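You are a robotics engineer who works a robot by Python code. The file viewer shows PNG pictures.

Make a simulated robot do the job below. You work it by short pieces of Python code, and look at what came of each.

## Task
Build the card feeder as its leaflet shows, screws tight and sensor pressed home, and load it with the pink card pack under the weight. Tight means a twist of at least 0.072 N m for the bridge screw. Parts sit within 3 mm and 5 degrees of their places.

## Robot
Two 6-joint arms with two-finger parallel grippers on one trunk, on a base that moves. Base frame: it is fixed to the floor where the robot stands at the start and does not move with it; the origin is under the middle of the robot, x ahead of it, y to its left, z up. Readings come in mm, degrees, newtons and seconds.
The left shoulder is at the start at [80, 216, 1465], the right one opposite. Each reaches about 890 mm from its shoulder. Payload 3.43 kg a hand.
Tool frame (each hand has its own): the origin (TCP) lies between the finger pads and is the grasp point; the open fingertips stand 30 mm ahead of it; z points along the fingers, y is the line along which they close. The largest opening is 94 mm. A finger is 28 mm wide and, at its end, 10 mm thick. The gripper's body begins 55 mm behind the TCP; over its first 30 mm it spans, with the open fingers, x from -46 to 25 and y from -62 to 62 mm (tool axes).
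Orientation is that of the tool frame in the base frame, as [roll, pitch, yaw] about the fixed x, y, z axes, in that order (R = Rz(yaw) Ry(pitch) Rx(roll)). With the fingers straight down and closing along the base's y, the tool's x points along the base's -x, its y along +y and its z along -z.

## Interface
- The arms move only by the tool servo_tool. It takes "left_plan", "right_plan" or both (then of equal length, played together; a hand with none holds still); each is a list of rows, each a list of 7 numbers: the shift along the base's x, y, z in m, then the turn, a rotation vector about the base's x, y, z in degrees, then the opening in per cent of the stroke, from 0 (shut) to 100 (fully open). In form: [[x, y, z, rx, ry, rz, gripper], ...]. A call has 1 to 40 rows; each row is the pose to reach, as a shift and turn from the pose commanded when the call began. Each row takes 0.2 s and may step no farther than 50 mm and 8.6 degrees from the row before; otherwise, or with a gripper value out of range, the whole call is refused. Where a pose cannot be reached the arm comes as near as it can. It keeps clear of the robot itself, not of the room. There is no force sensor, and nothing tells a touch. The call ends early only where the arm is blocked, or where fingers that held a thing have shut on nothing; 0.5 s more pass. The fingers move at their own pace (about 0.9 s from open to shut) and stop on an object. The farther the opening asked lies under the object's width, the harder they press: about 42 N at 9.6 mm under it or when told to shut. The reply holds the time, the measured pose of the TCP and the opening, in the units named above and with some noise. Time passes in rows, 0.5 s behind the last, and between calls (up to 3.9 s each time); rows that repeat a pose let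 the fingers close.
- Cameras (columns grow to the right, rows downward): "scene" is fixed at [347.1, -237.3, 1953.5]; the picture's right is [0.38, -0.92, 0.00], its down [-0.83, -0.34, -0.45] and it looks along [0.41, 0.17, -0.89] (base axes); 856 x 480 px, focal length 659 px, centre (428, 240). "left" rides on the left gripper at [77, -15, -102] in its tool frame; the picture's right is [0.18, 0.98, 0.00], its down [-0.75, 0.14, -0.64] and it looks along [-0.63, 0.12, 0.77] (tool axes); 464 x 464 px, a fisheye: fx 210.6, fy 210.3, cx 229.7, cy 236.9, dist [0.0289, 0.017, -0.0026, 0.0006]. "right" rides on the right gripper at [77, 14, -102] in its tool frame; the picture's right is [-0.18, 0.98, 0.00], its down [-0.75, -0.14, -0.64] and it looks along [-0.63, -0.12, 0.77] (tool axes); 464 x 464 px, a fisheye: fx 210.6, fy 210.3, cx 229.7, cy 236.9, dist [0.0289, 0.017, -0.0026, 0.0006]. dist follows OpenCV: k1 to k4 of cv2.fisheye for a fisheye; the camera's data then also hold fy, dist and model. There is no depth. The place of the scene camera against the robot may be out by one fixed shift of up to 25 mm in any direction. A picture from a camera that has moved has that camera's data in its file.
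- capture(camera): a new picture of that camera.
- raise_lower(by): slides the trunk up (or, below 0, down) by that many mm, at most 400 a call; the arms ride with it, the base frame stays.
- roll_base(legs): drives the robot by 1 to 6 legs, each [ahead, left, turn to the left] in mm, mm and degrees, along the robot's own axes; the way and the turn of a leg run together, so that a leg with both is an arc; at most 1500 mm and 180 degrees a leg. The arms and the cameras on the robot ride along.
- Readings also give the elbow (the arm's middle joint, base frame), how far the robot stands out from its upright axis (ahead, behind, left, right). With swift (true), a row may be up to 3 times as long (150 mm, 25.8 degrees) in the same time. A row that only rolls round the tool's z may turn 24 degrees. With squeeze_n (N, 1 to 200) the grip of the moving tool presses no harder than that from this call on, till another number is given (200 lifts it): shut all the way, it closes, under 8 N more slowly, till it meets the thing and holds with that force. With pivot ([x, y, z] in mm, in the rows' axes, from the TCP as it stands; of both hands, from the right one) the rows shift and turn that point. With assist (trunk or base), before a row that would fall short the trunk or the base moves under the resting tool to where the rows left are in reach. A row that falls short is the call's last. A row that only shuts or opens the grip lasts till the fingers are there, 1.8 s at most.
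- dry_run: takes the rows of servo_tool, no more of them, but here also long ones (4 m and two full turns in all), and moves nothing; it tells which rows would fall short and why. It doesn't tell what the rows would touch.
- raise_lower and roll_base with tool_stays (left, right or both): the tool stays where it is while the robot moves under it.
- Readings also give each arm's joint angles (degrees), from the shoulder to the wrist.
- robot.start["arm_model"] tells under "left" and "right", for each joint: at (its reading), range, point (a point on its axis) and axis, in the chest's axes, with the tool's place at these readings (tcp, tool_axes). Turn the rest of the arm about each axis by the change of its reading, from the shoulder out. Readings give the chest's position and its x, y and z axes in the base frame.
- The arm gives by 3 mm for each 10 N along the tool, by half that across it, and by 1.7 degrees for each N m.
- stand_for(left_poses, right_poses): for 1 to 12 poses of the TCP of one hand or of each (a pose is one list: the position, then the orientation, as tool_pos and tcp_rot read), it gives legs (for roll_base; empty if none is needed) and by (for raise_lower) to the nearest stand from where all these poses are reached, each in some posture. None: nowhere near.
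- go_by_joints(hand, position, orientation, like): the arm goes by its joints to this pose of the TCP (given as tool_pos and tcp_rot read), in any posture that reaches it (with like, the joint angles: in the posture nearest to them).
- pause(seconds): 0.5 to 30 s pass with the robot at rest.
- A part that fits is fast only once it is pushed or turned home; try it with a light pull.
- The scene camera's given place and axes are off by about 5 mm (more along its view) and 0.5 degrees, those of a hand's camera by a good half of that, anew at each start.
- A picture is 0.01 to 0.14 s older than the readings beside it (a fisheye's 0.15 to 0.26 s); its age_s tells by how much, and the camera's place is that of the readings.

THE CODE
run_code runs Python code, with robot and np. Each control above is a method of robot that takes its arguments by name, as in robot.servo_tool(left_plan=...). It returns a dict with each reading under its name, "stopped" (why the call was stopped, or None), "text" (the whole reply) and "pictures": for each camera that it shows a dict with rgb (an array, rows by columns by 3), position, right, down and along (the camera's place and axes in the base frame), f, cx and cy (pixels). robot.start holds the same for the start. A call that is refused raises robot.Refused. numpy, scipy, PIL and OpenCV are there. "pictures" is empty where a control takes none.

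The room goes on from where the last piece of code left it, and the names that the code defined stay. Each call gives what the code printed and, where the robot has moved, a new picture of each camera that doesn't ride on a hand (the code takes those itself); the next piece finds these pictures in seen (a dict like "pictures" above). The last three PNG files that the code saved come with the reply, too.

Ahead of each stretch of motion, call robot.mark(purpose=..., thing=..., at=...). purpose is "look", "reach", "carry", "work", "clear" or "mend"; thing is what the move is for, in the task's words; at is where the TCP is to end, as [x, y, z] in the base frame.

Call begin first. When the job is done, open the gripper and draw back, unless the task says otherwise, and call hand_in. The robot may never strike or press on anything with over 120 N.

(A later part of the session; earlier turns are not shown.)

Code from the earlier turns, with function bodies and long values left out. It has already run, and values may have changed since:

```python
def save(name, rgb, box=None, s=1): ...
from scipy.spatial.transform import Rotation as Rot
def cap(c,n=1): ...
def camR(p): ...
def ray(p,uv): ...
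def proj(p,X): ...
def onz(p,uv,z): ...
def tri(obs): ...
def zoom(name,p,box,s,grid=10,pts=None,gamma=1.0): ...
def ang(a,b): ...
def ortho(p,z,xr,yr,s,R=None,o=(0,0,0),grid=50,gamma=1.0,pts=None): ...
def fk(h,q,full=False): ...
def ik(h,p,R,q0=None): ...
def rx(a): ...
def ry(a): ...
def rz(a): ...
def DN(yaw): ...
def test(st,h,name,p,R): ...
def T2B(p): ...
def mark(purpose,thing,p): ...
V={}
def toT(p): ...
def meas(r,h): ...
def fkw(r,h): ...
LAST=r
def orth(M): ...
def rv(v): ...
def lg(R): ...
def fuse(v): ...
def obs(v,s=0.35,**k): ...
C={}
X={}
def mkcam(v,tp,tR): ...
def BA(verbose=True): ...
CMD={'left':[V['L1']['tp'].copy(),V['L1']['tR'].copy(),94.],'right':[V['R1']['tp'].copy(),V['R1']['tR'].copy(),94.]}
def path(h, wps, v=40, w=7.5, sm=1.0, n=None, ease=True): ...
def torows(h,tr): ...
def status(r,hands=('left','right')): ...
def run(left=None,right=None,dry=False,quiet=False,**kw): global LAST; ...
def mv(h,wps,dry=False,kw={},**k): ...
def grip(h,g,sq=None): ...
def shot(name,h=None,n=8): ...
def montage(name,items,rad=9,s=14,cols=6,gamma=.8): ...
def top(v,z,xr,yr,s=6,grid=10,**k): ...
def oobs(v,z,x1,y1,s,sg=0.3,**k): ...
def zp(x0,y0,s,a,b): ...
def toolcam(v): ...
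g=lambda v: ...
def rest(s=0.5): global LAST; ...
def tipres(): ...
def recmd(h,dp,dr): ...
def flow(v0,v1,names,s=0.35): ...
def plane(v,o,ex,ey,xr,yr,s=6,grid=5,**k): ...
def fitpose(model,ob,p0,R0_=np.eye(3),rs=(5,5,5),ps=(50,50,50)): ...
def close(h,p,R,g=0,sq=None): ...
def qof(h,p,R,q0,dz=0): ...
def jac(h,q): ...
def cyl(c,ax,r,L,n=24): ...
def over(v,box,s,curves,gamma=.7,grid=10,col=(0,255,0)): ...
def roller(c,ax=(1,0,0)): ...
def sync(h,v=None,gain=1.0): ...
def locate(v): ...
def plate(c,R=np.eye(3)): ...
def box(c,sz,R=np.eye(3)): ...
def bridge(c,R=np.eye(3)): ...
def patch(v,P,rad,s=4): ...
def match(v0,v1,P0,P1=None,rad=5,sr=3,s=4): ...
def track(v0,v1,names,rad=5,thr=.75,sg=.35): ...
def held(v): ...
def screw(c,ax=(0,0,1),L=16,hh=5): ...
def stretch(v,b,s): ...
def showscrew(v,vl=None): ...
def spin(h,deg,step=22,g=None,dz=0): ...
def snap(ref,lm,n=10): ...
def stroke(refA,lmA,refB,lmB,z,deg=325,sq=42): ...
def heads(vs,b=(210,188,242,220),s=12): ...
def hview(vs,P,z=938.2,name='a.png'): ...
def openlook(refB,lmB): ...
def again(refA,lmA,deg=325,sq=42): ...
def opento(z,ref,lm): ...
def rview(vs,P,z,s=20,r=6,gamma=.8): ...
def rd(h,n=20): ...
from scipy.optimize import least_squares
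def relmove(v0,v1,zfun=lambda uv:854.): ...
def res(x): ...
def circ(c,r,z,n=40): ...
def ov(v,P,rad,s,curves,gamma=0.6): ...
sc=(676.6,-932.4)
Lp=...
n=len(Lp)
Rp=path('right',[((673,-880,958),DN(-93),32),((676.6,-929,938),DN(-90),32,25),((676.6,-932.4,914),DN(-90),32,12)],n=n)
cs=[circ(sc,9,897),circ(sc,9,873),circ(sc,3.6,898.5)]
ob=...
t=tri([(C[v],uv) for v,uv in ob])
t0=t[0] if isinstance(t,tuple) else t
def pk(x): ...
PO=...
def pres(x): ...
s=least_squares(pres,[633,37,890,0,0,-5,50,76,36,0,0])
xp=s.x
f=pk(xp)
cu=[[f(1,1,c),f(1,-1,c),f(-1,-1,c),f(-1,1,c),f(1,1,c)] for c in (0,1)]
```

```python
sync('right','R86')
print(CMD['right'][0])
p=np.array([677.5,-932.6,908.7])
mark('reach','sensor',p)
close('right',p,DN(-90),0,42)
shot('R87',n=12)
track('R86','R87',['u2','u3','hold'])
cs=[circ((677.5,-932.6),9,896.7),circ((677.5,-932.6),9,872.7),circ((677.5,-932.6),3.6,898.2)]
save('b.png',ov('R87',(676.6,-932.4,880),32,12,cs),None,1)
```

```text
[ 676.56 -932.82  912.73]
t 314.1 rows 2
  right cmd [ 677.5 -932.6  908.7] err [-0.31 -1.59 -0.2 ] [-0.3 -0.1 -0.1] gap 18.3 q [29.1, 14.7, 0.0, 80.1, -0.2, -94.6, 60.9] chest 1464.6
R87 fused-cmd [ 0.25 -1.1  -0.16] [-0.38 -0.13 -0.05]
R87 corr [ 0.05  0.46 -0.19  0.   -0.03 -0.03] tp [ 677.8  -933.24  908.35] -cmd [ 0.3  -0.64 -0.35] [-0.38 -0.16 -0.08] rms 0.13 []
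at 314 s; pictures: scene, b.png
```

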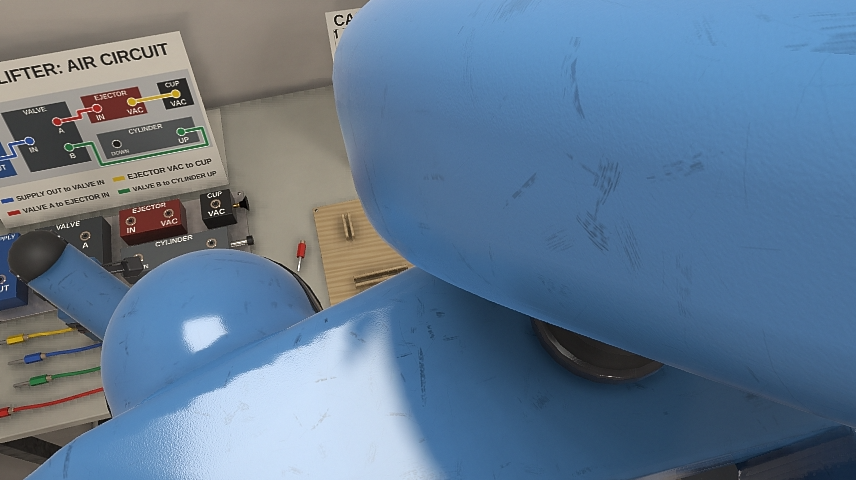

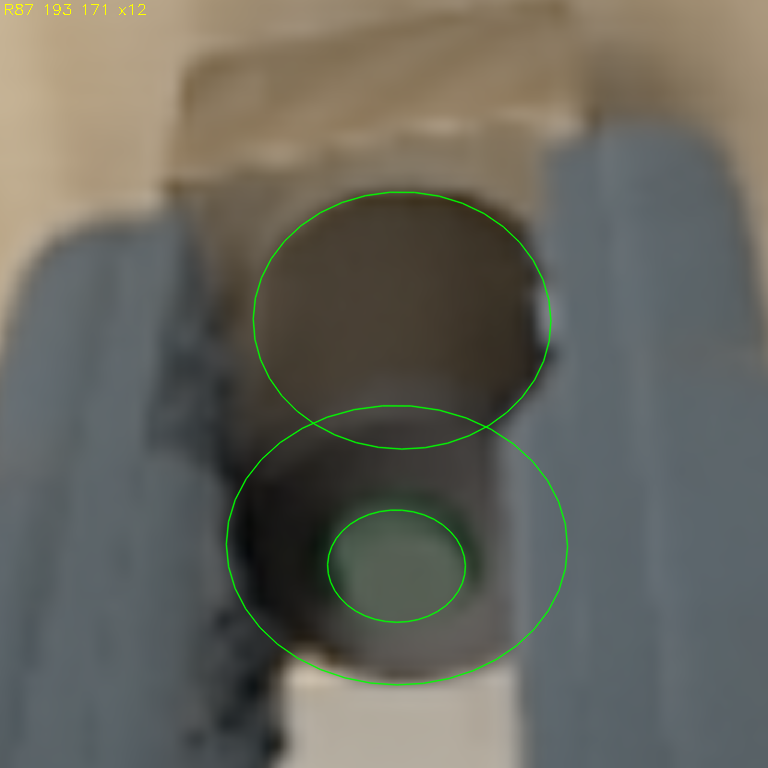

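```python
mark('carry','sensor',(616.3,-709.9,968.8))
mv('right',[((677.5,-932.6,932),None,0,12),((668,-895,975),None,0,35),((632,-775,993),None,0,40),((617.5,-722,993),None,0,25),((616.3,-710.5,990),None,0,8)])
rest()
shot('R88',n=12)
save('a.png',V['R88']['rgb'],None,2)
montage('b.png',[('R88',n) for n in ['b2','b3','u1','u4','u3','b1','b4']])
def sens(v):
    c=C[v];o=np.array([0,0.95,0]);Rr=c['tR']@DN(-90).T
    return [c['tp']+(circ((0,0),r,z)+o)@Rr.T for r,z in [(9,-11.65),(9,-35.65),(3.6,-10.15),(6,-44)]]
save('c.png',ov('R88',(616.3,-709,945),40,12,sens('R88')+[circ((616.3,-709),6.2,933.2)]),None,1)
```

```text
t 317.3 rows 13
  right cmd [ 616.3 -710.5  990. ] err [-1.22  0.96  0.9 ] [-0.3 -0.1 -0.1] gap 18.3 q [-1.0, -2.2, 0.0, 116.0, -0.3, -113.7, 90.9] chest 1464.6
R88 fused-cmd [-0.8   1.24  0.78] [-0.35 -0.09 -0.03]
at 318 s; pictures: scene, a.png, b.png, c.png
```

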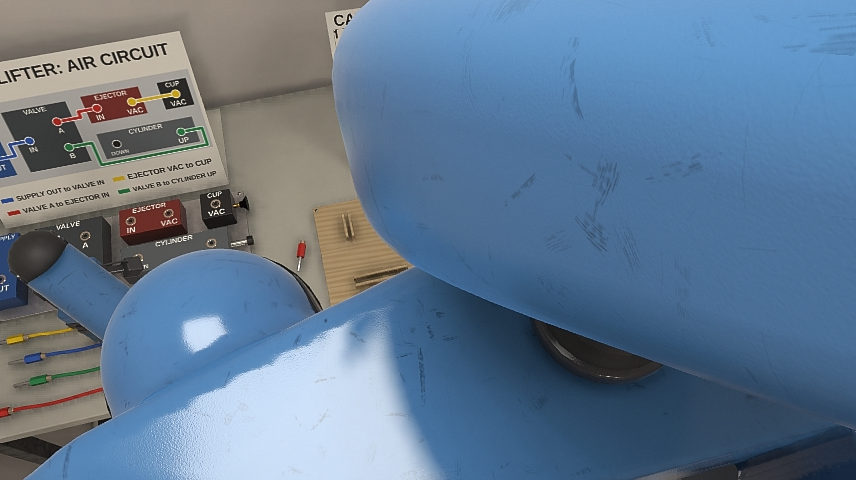

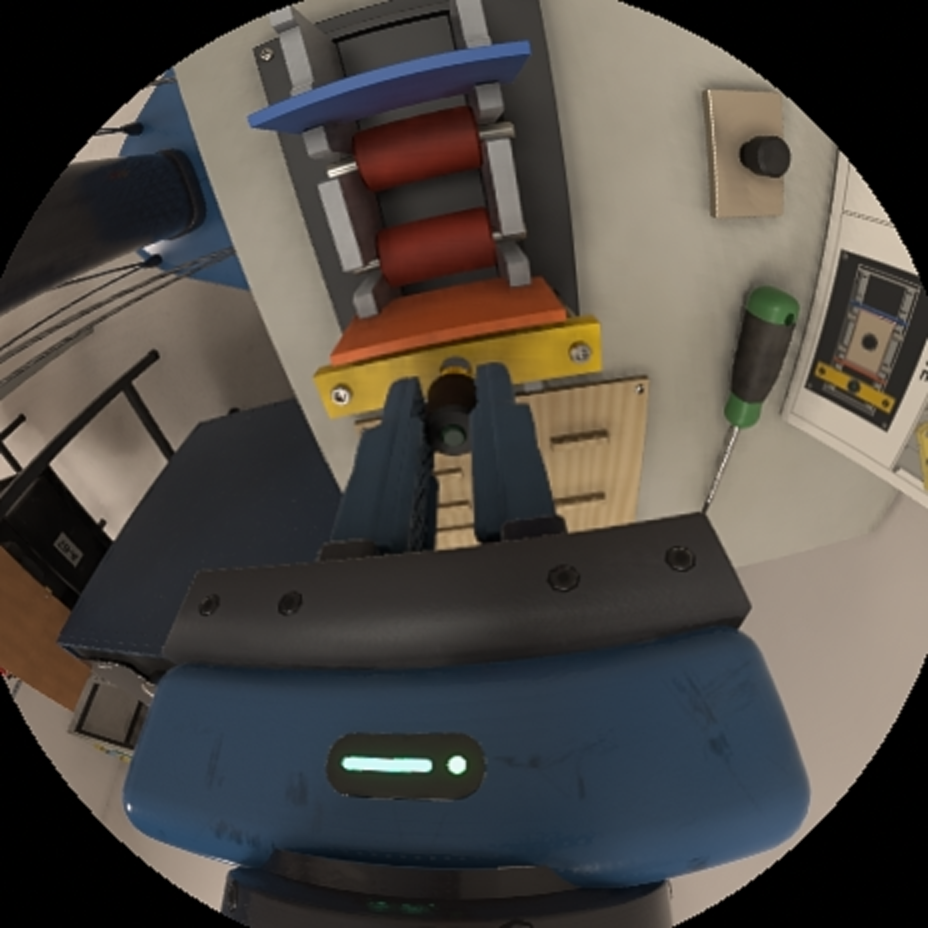

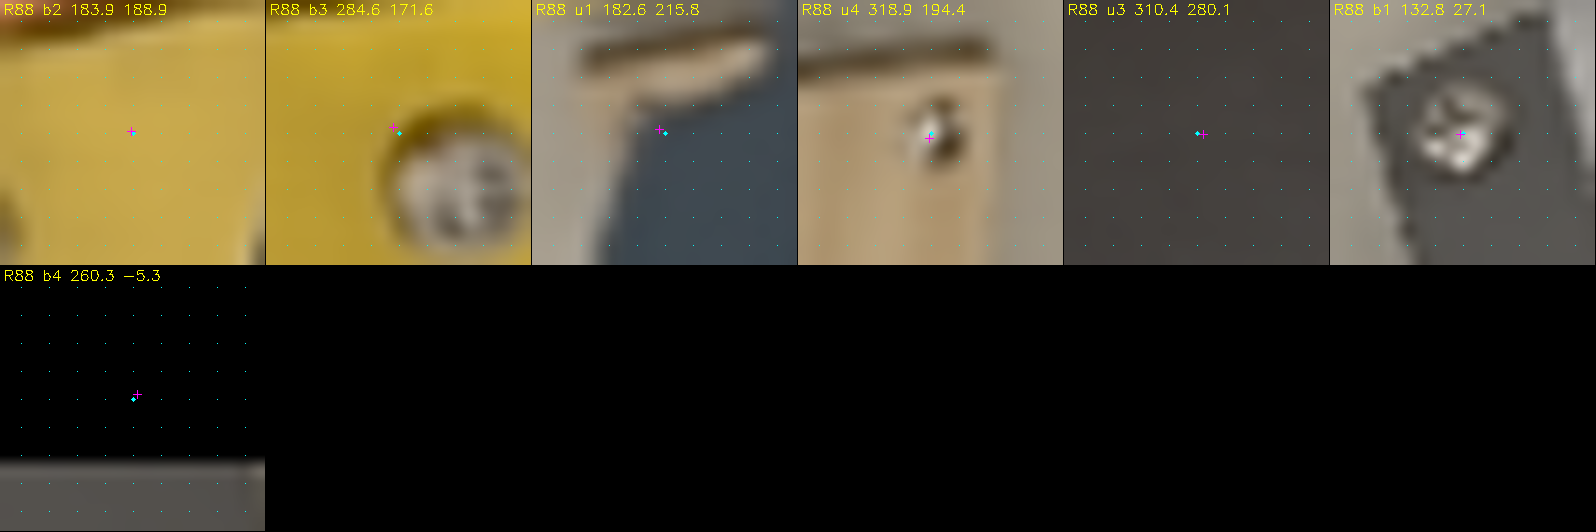

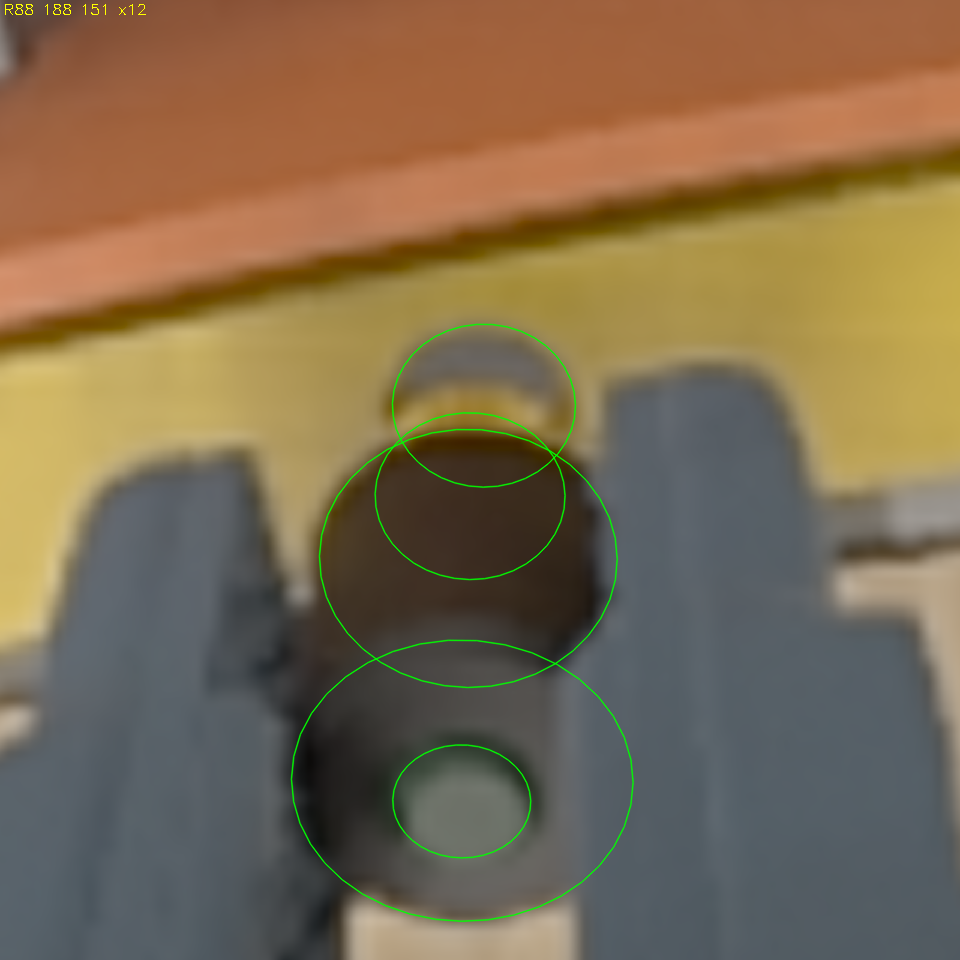

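```python
X['scN']=np.array([566.6,-709.3,936.0]);X['scF']=np.array([666.1,-708.65,936.0])
montage('b.png',[('R88',n) for n in ['scN','scF','u4','b1','vC','wC','vD','wD','k1','k2','k3','k4']])
c=C['R88'];Rr=c['tR']@DN(-90).T
for r_,z in [(6,-44),(6,-47.6),(6,-49.6),(5,-49.6),(5,-51.6)]:
    print(r_,z,(np.array(proj(c,c['tp']+Rr@np.array([0,0.95+r_,z]))).ravel()-[188,151]+0.5)*12)
zoom('a.png',V['R88'],(208,172,244,204),24,grid=1000,gamma=0.7)
zoom('c.png',V['R88'],(395,115,464,225),9,grid=1000,gamma=0.7)
```

```text
6 -44 [451.14 414.32]
6 -47.6 [452.25 389.47]
6 -49.6 [452.85 376.08]
5 -49.6 [455.96 389.85]
5 -51.6 [456.51 376.64]
at 318 s; pictures: b.png, a.png, c.png
```

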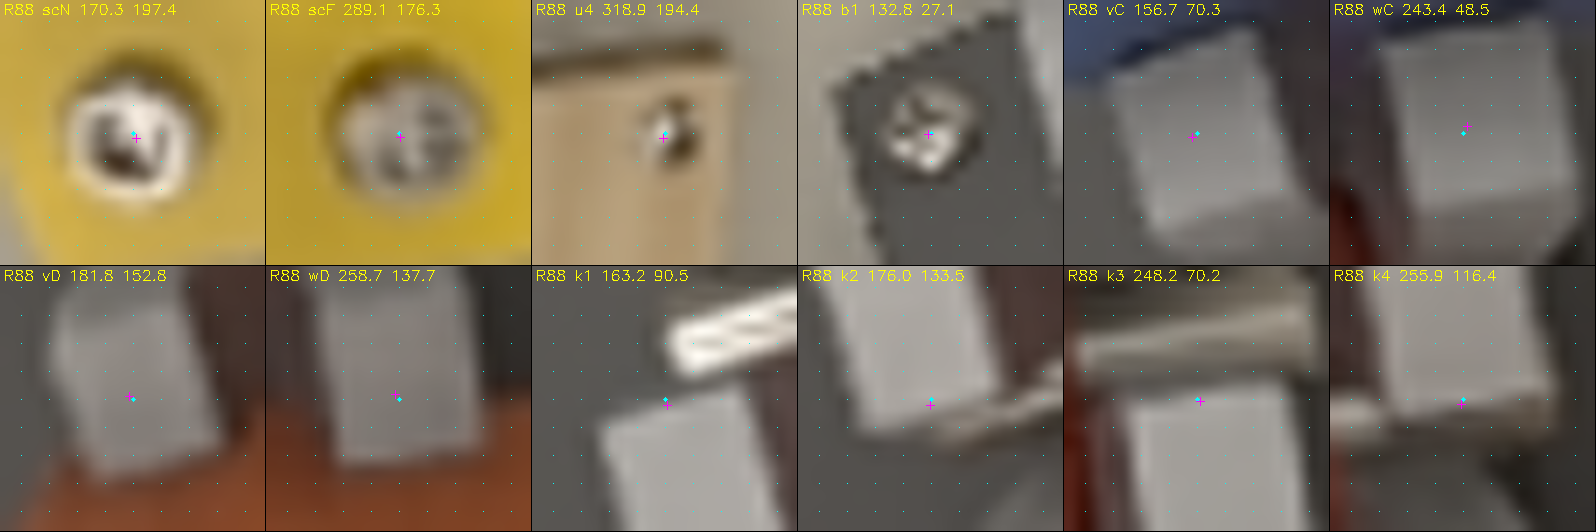

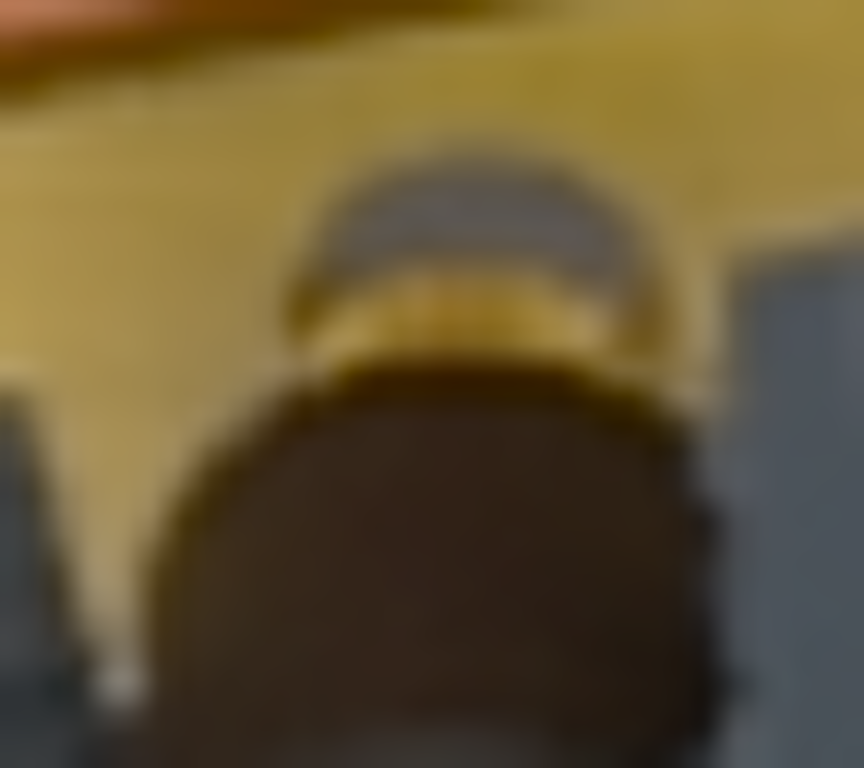

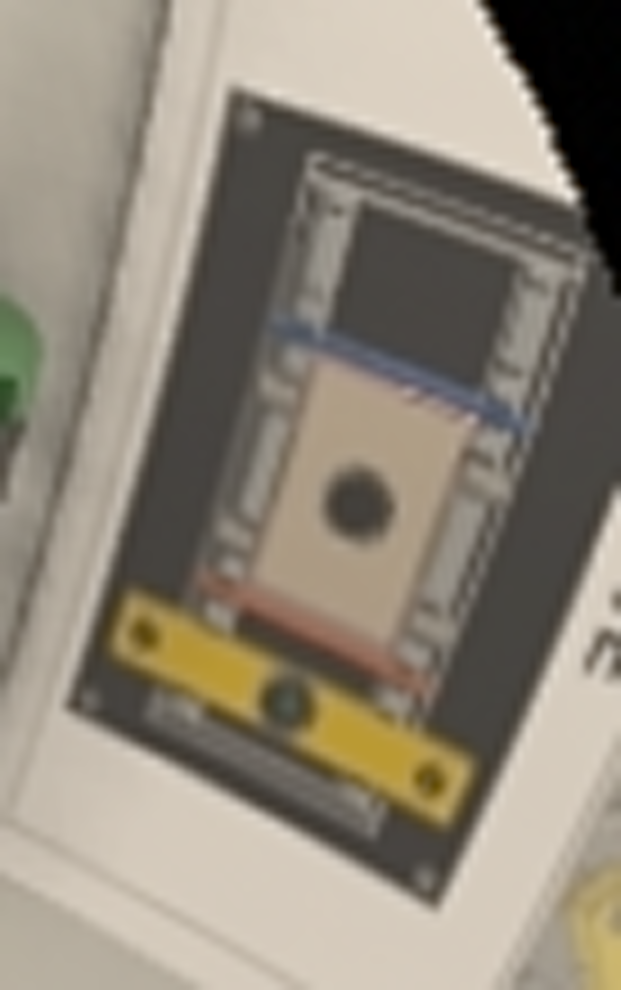

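```python
obs('R88',scN=(170.0,197.9),scF=(289.6,176.5),u4=(319.3,194.2),b1=(132.8,26.7))
locate('R88')
print(lg(CMD['right'][1]@DN(-90).T))
tp=C['R88']['tp'];d=np.array([616.3,-709.7,983.0])-tp;print(d)
mv('right',[(CMD['right'][0]+d,None,0,4)])
rest()
shot('R89',n=12)
track('R88','R89',['scN','scF','u4','b1'])
save('c.png',ov('R89',(616.3,-709,945),40,12,sens('R89')[:3]+[circ((616.3,-709),6.2,933.2)]),None,1)
```

```text
R88 corr [-0.17 -0.11 -0.68 -0.02  0.01 -0.01] tp [ 615.33 -709.37  990.1 ] -cmd [-0.97  1.13  0.1 ] [-0.37 -0.08 -0.04] rms 0.19 []
[0. 0. 0.]
[ 0.97 -0.33 -7.1 ]
t 318.9 rows 4
  right cmd [ 617.27 -710.83  982.9 ] err [-1.02  0.19  1.7 ] [-0.3 -0.1 -0.1] gap 18.3 q [-0.8, -2.2, 0.0, 114.8, -0.3, -112.4, 90.7] chest 1464.6
R89 fused-cmd [-0.63  0.83  1.53] [-0.29 -0.17 -0.08]
R89 corr [ 0.25 -0.51 -0.84 -0.04  0.02  0.02] tp [ 616.89 -710.51  983.59] -cmd [-0.38  0.31  0.69] [-0.33 -0.15 -0.06] rms 0.17 []
at 319 s; pictures: scene, c.png
```

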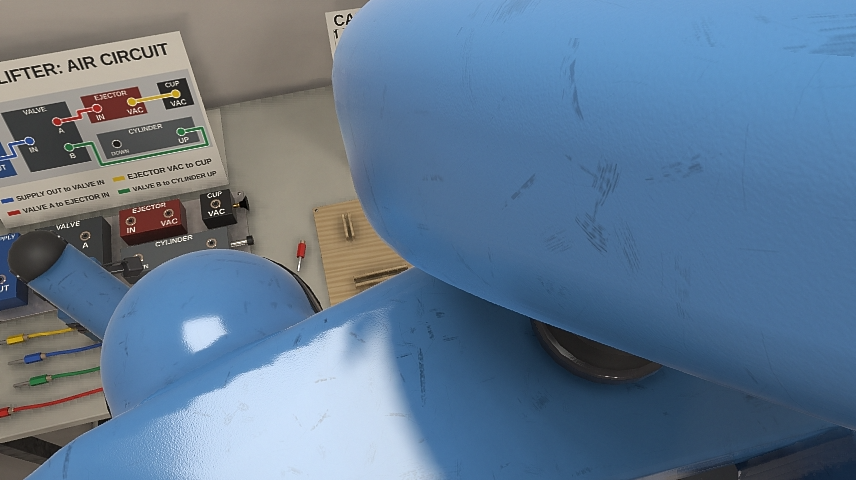

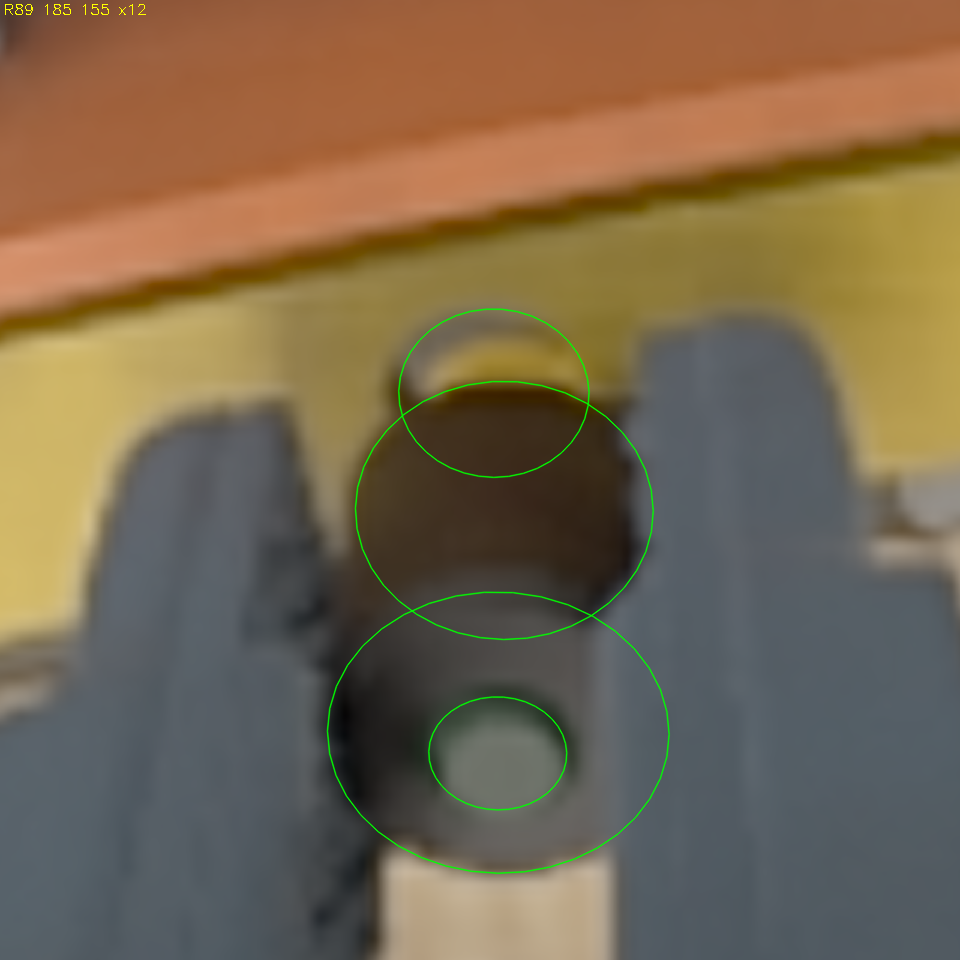

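```python
p0=CMD['right'][0].copy()
mv('right',[(p0+[-0.8,0.7,-1.5],None,0,1.5),(p0+[-0.8,0.7,-7],None,0,2.5)],sm=0)
rest()
shot('R90',n=12)
track('R89','R90',['scN','scF','u4','b1'])
save('c.png',ov('R90',(616.3,-709,945),40,12,sens('R90')[:3]+[circ((616.3,-709),6.2,933.2)]),None,1)
```

```text
t 320.5 rows 4
  right cmd [ 616.47 -710.13  975.9 ] err [0.15 0.33 1.4 ] [-0.3 -0.1 -0.1] gap 18.3 q [-1.0, -2.6, 0.0, 113.9, -0.3, -111.2, 91.0] chest 1464.6
R90 fused-cmd [-0.22  0.94  0.45] [-0.31 -0.11 -0.02]
R90 corr [-0.24  0.09  0.21 -0.   -0.03 -0.02] tp [ 616.   -709.1   976.56] -cmd [-0.46  1.03  0.66] [-0.32 -0.14 -0.04] rms 0.1 []
at 321 s; pictures: scene, c.png
```

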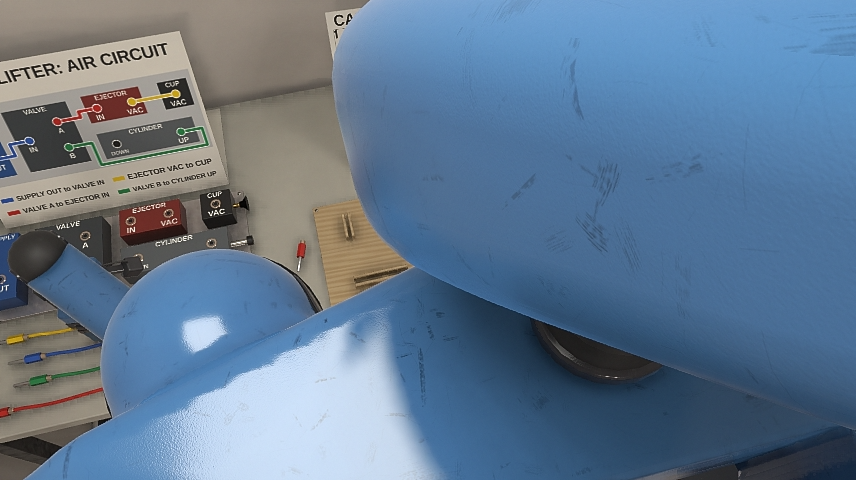

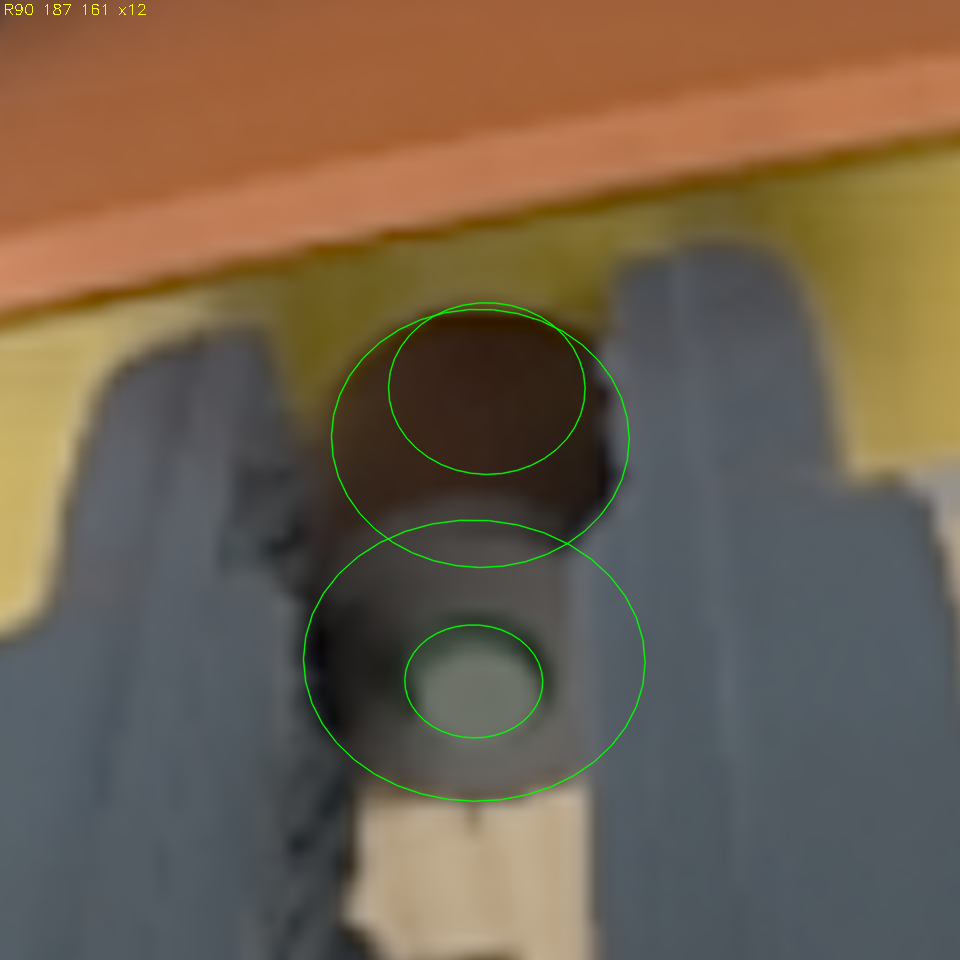

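```python
p0=CMD['right'][0].copy()
mark('work','sensor',(616.3,-709.5,968.8))
mv('right',[((p0[0],p0[1]-0.2,960.7),None,0,2.5)])
rest()
shot('R91',n=12)
track('R90','R91',['scN','scF','u4','b1'])
save('c.png',ov('R91',(616.3,-709,945),40,12,sens('R91')[:3]+[circ((616.3,-709),6.2,933.2)]),None,1)
```

```text
t 322.9 rows 9
  right cmd [ 616.47 -710.33  960.7 ] err [-1.43  1.07  8.6 ] [-0.3 -0.2 -0.1] gap 18.3 q [-0.9, -2.7, 0.0, 112.4, -0.3, -109.6, 90.9] chest 1465.1
R91 fused-cmd [-1.78  1.3   8.94] [-0.46 -0.18 -0.07]
R91 corr [ 0.83 -0.2  -0.44  0.01 -0.    0.02] tp [ 615.52 -709.23  969.2 ] -cmd [-0.95  1.1   8.5 ] [-0.45 -0.18 -0.05] rms 0.08 []
at 323 s; pictures: scene, c.png
```

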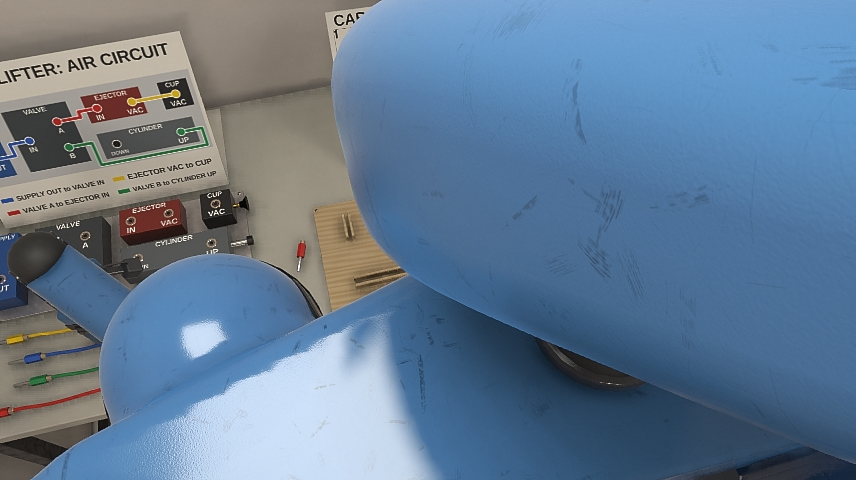

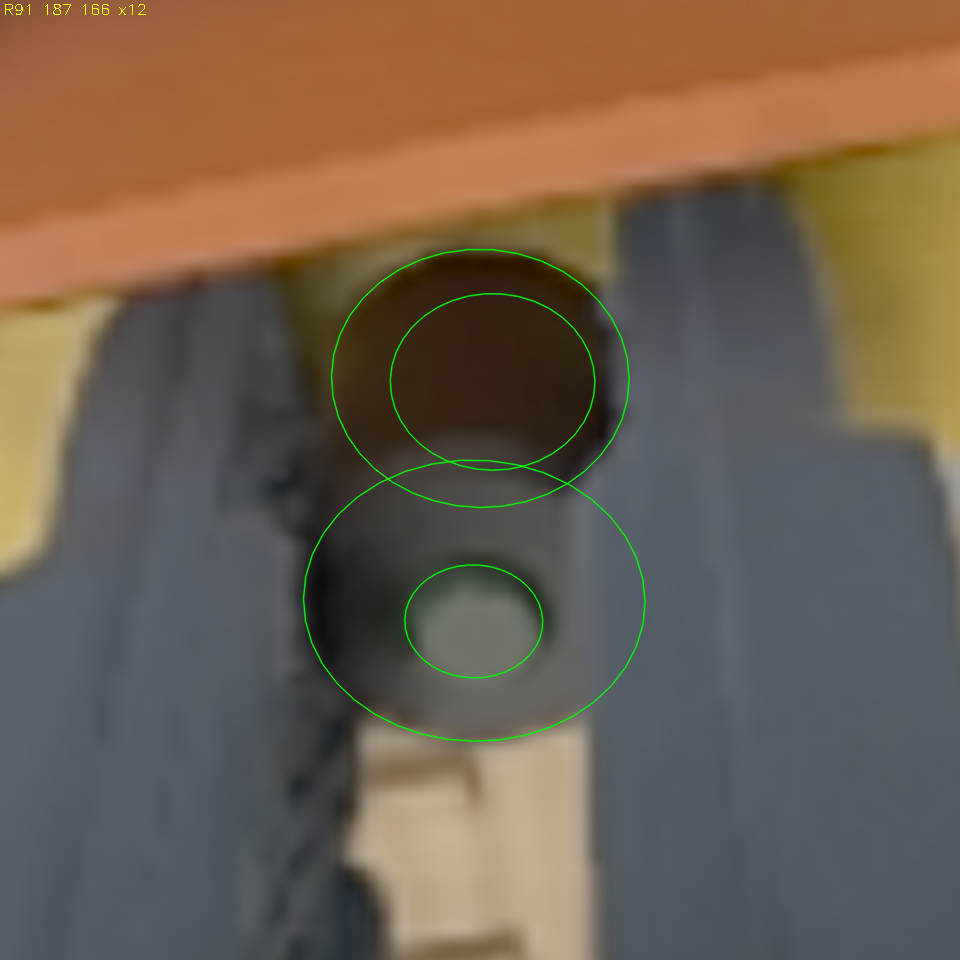

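```python
p0=CMD['right'][0].copy()
mark('work','sensor',(616.0,-709.5,970.9))
mv('right',[((p0[0]-0.2,p0[1]+0.4,970.9),None,0,3.5)])
rest()
shot('R92',n=12)
track('R91','R92',['scN','scF','u4','b1'])
save('c.png',np.hstack([ov(v,C[v]['tp']+[0,0,-24],30,12,sens(v)[:3]) for v in ('R91','R92')]),None,1)
```

```text
t 324.6 rows 5
  right cmd [ 616.27 -709.93  970.9 ] err [-1.15  0.61 -1.5 ] [-0.4 -0.1  0.1] gap 18.3 q [-1.1, -3.0, 0.0, 113.0, -0.4, -109.9, 91.1] chest 1464.6
R92 fused-cmd [-1.47  0.95 -1.26] [-0.36 -0.02 -0.02]
R92 corr [ 0.81 -0.28 -0.41 -0.04 -0.04 -0.02] tp [ 615.61 -709.26  969.23] -cmd [-0.66  0.67 -1.67] [-0.4  -0.06 -0.05] rms 0.08 []
at 325 s; pictures: scene, c.png
```

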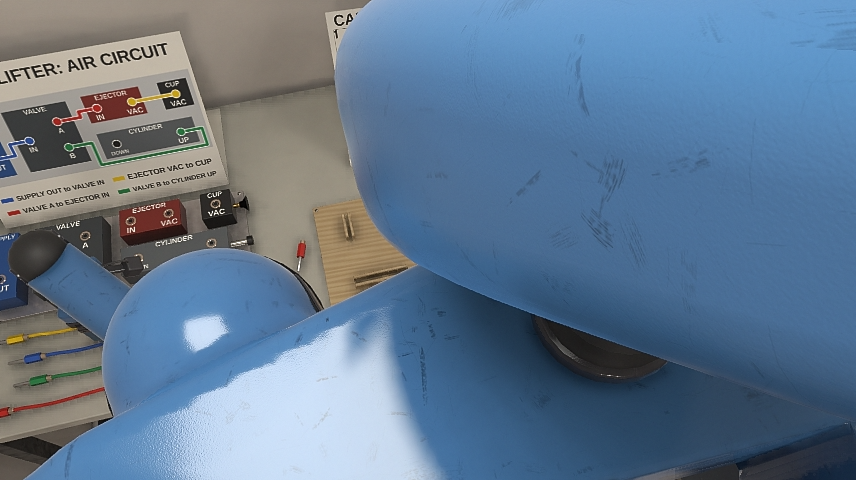

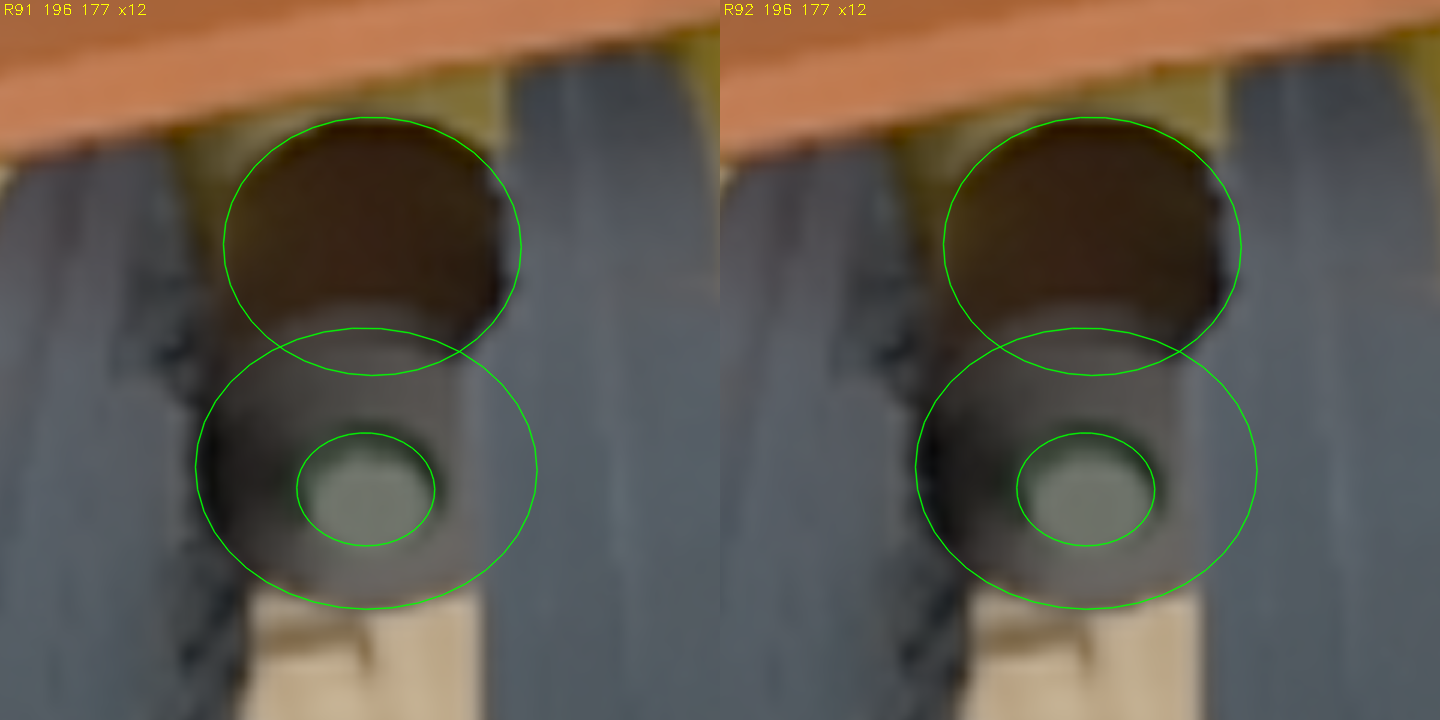

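```python
p0=CMD['right'][0].copy()
mv('right',[((p0[0],p0[1],972.2),None,0,3.5)])
rest()
shot('R93',n=12)
track('R92','R93',['scN','scF','u4','b1'])
cs=[circ((677.2,-932.5),9.2,z) for z in (871,872.7,874.4)]
save('c.png',np.hstack([ov(v,(677.2,-932.5,874),16,24,cs,0.8) for v in ('R23','R24')]),None,1)
save('b.png',np.hstack([ov(v,(677.2,-932.5,872),20,18,[],0.8) for v in ('R24','R81')]),None,1)
```

```text
t 326.2 rows 3
  right cmd [ 616.27 -709.93  972.2 ] err [-0.12 -0.02  1.3 ] [-0.3 -0.1  0. ] gap 18.3 q [-1.2, -2.9, 0.0, 113.5, -0.4, -110.4, 91.1] chest 1464.8
R93 fused-cmd [-0.78  0.58  0.76] [-0.32 -0.11 -0.06]
R93 corr [ 0.06  0.38  0.07  0.01 -0.02 -0.01] tp [ 615.55 -708.97  973.03] -cmd [-0.72  0.96  0.83] [-0.31 -0.13 -0.07] rms 0.09 []
at 327 s; pictures: scene, c.png, b.png
```

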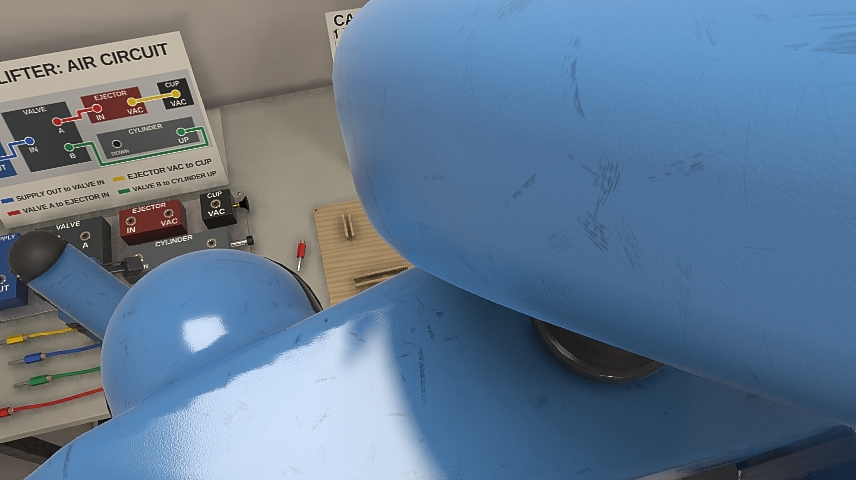

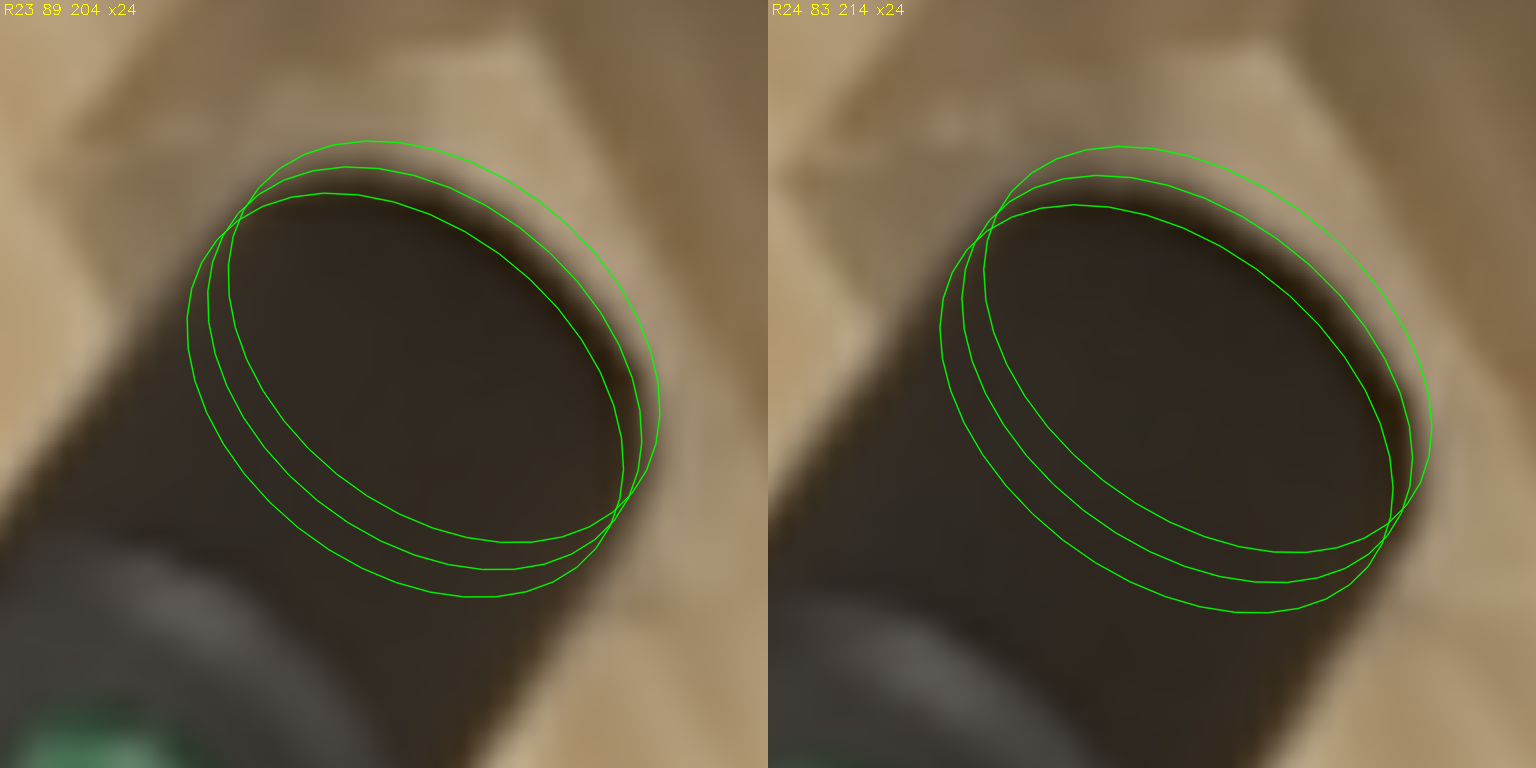

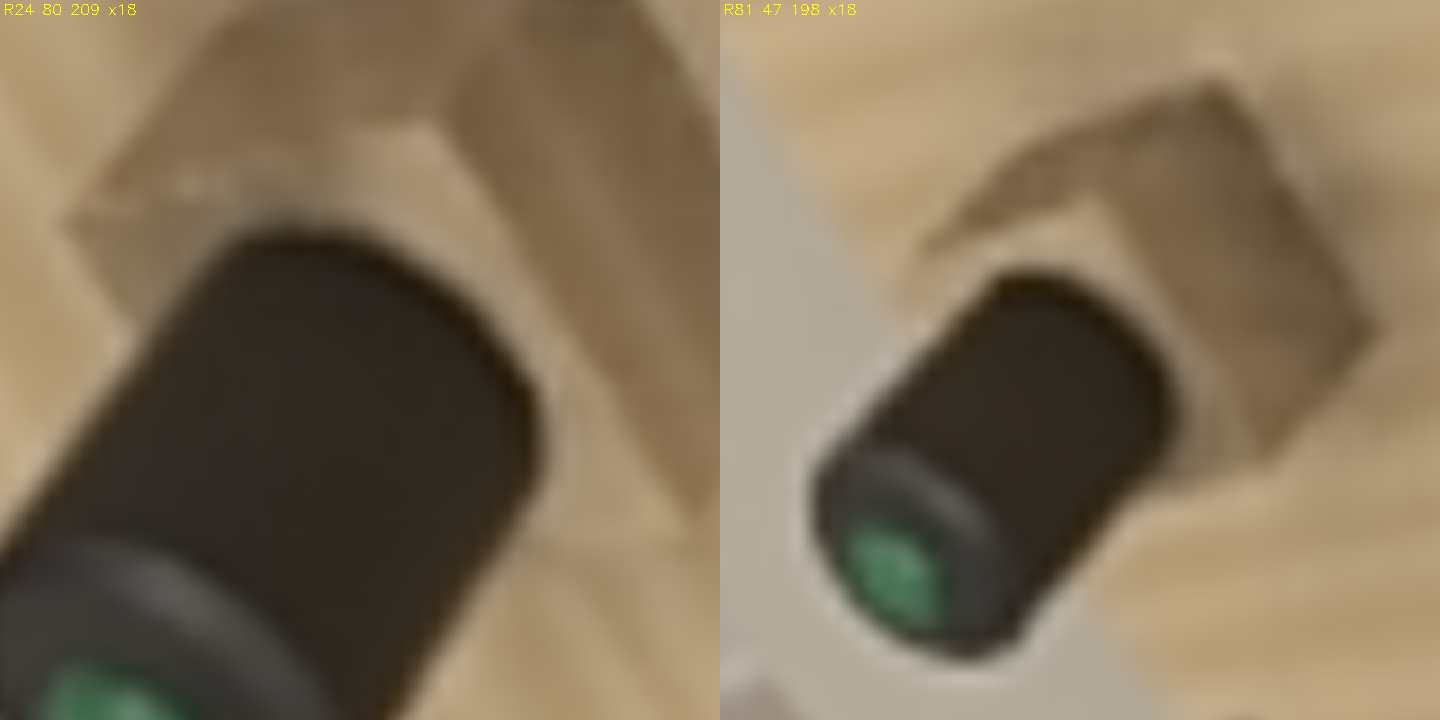

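```python
save('c.png',np.hstack([ov(v,C[v]['tp']+[0,0,-24],30,12,sens(v)[:3]) for v in ('R92','R93')]),None,1)
save('a.png',V['R93']['rgb'],None,2)
```

```text
at 327 s; pictures: c.png, a.png
```

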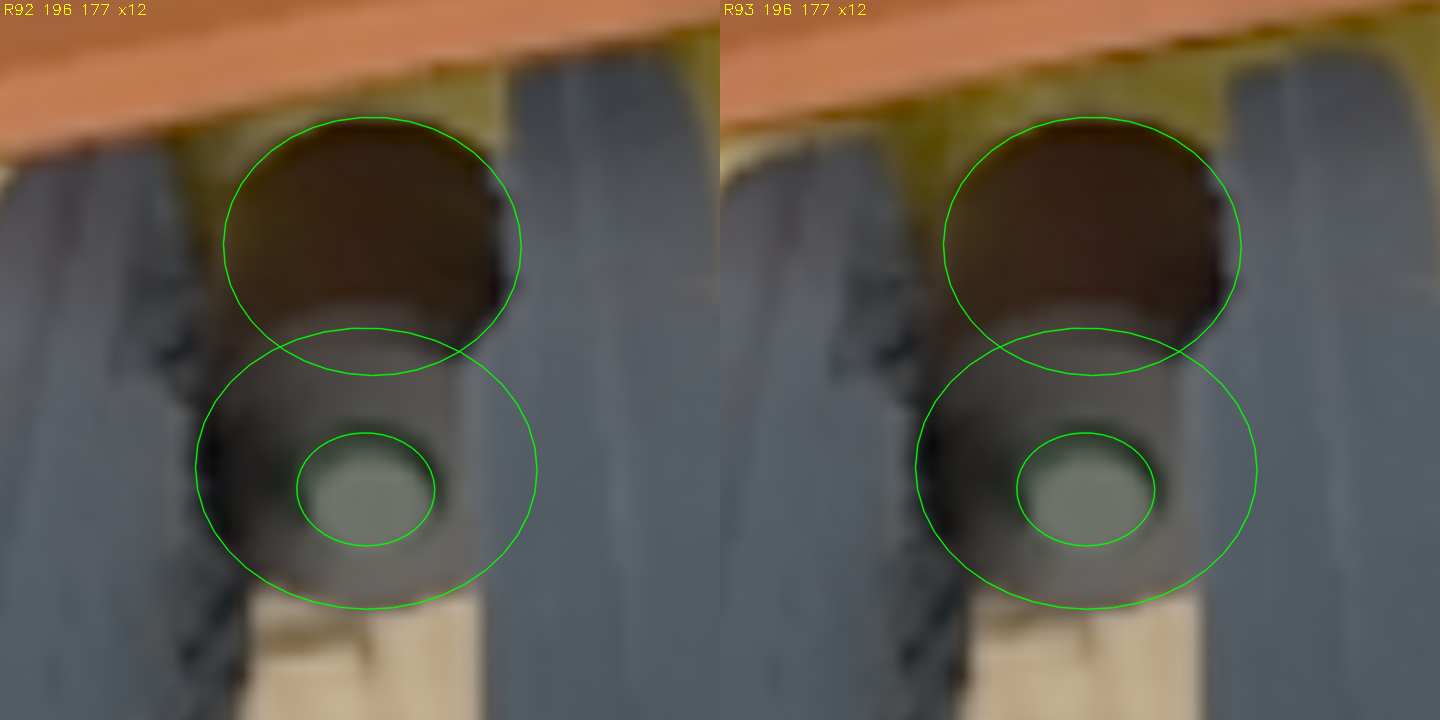

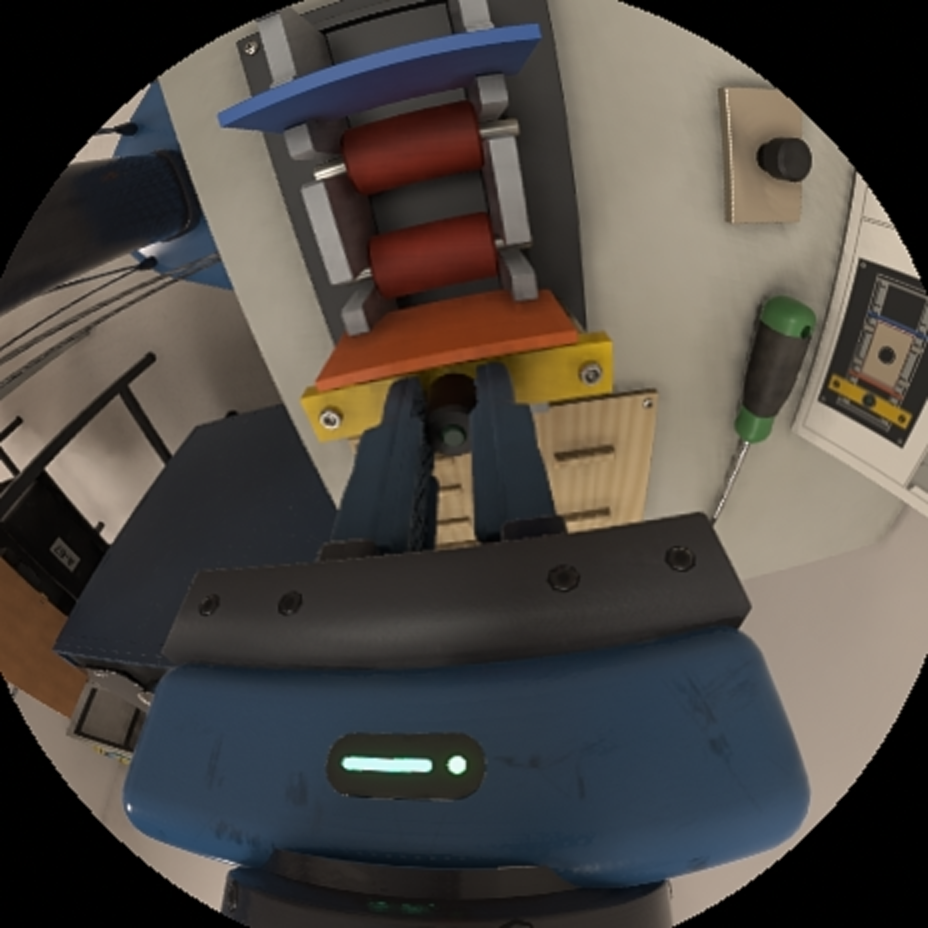

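```python
p0=CMD['right'][0].copy()
mark('mend','sensor',(616.0,-709.4,987))
mv('right',[((p0[0]+0.2,p0[1]-0.3,986.5),None,0,5)])
rest()
shot('R94',n=12)
track('R89','R94',['scN','scF','u4','b1'])
save('c.png',ov('R94',(616.3,-709,945),40,12,sens('R94')[:3]+[circ((616.3,-709),6.2,933.2)]),None,1)
```

```text
t 327.9 rows 5
  right cmd [ 616.47 -710.23  986.5 ] err [-0.84 -0.08  0.9 ] [-0.3  0.  -0.1] gap 18.3 q [-0.8, -2.3, 0.0, 115.4, -0.3, -113.0, 90.7] chest 1464.7
R94 fused-cmd [-0.54 -0.25  0.55] [-0.31 -0.04  0.01]
R94 corr [-0.32 -0.22 -0.51 -0.01 -0.05 -0.05] tp [ 615.61 -710.7   986.55] -cmd [-0.85 -0.47  0.05] [-0.32 -0.09 -0.05] rms 0.23 []
at 328 s; pictures: scene, c.png
```

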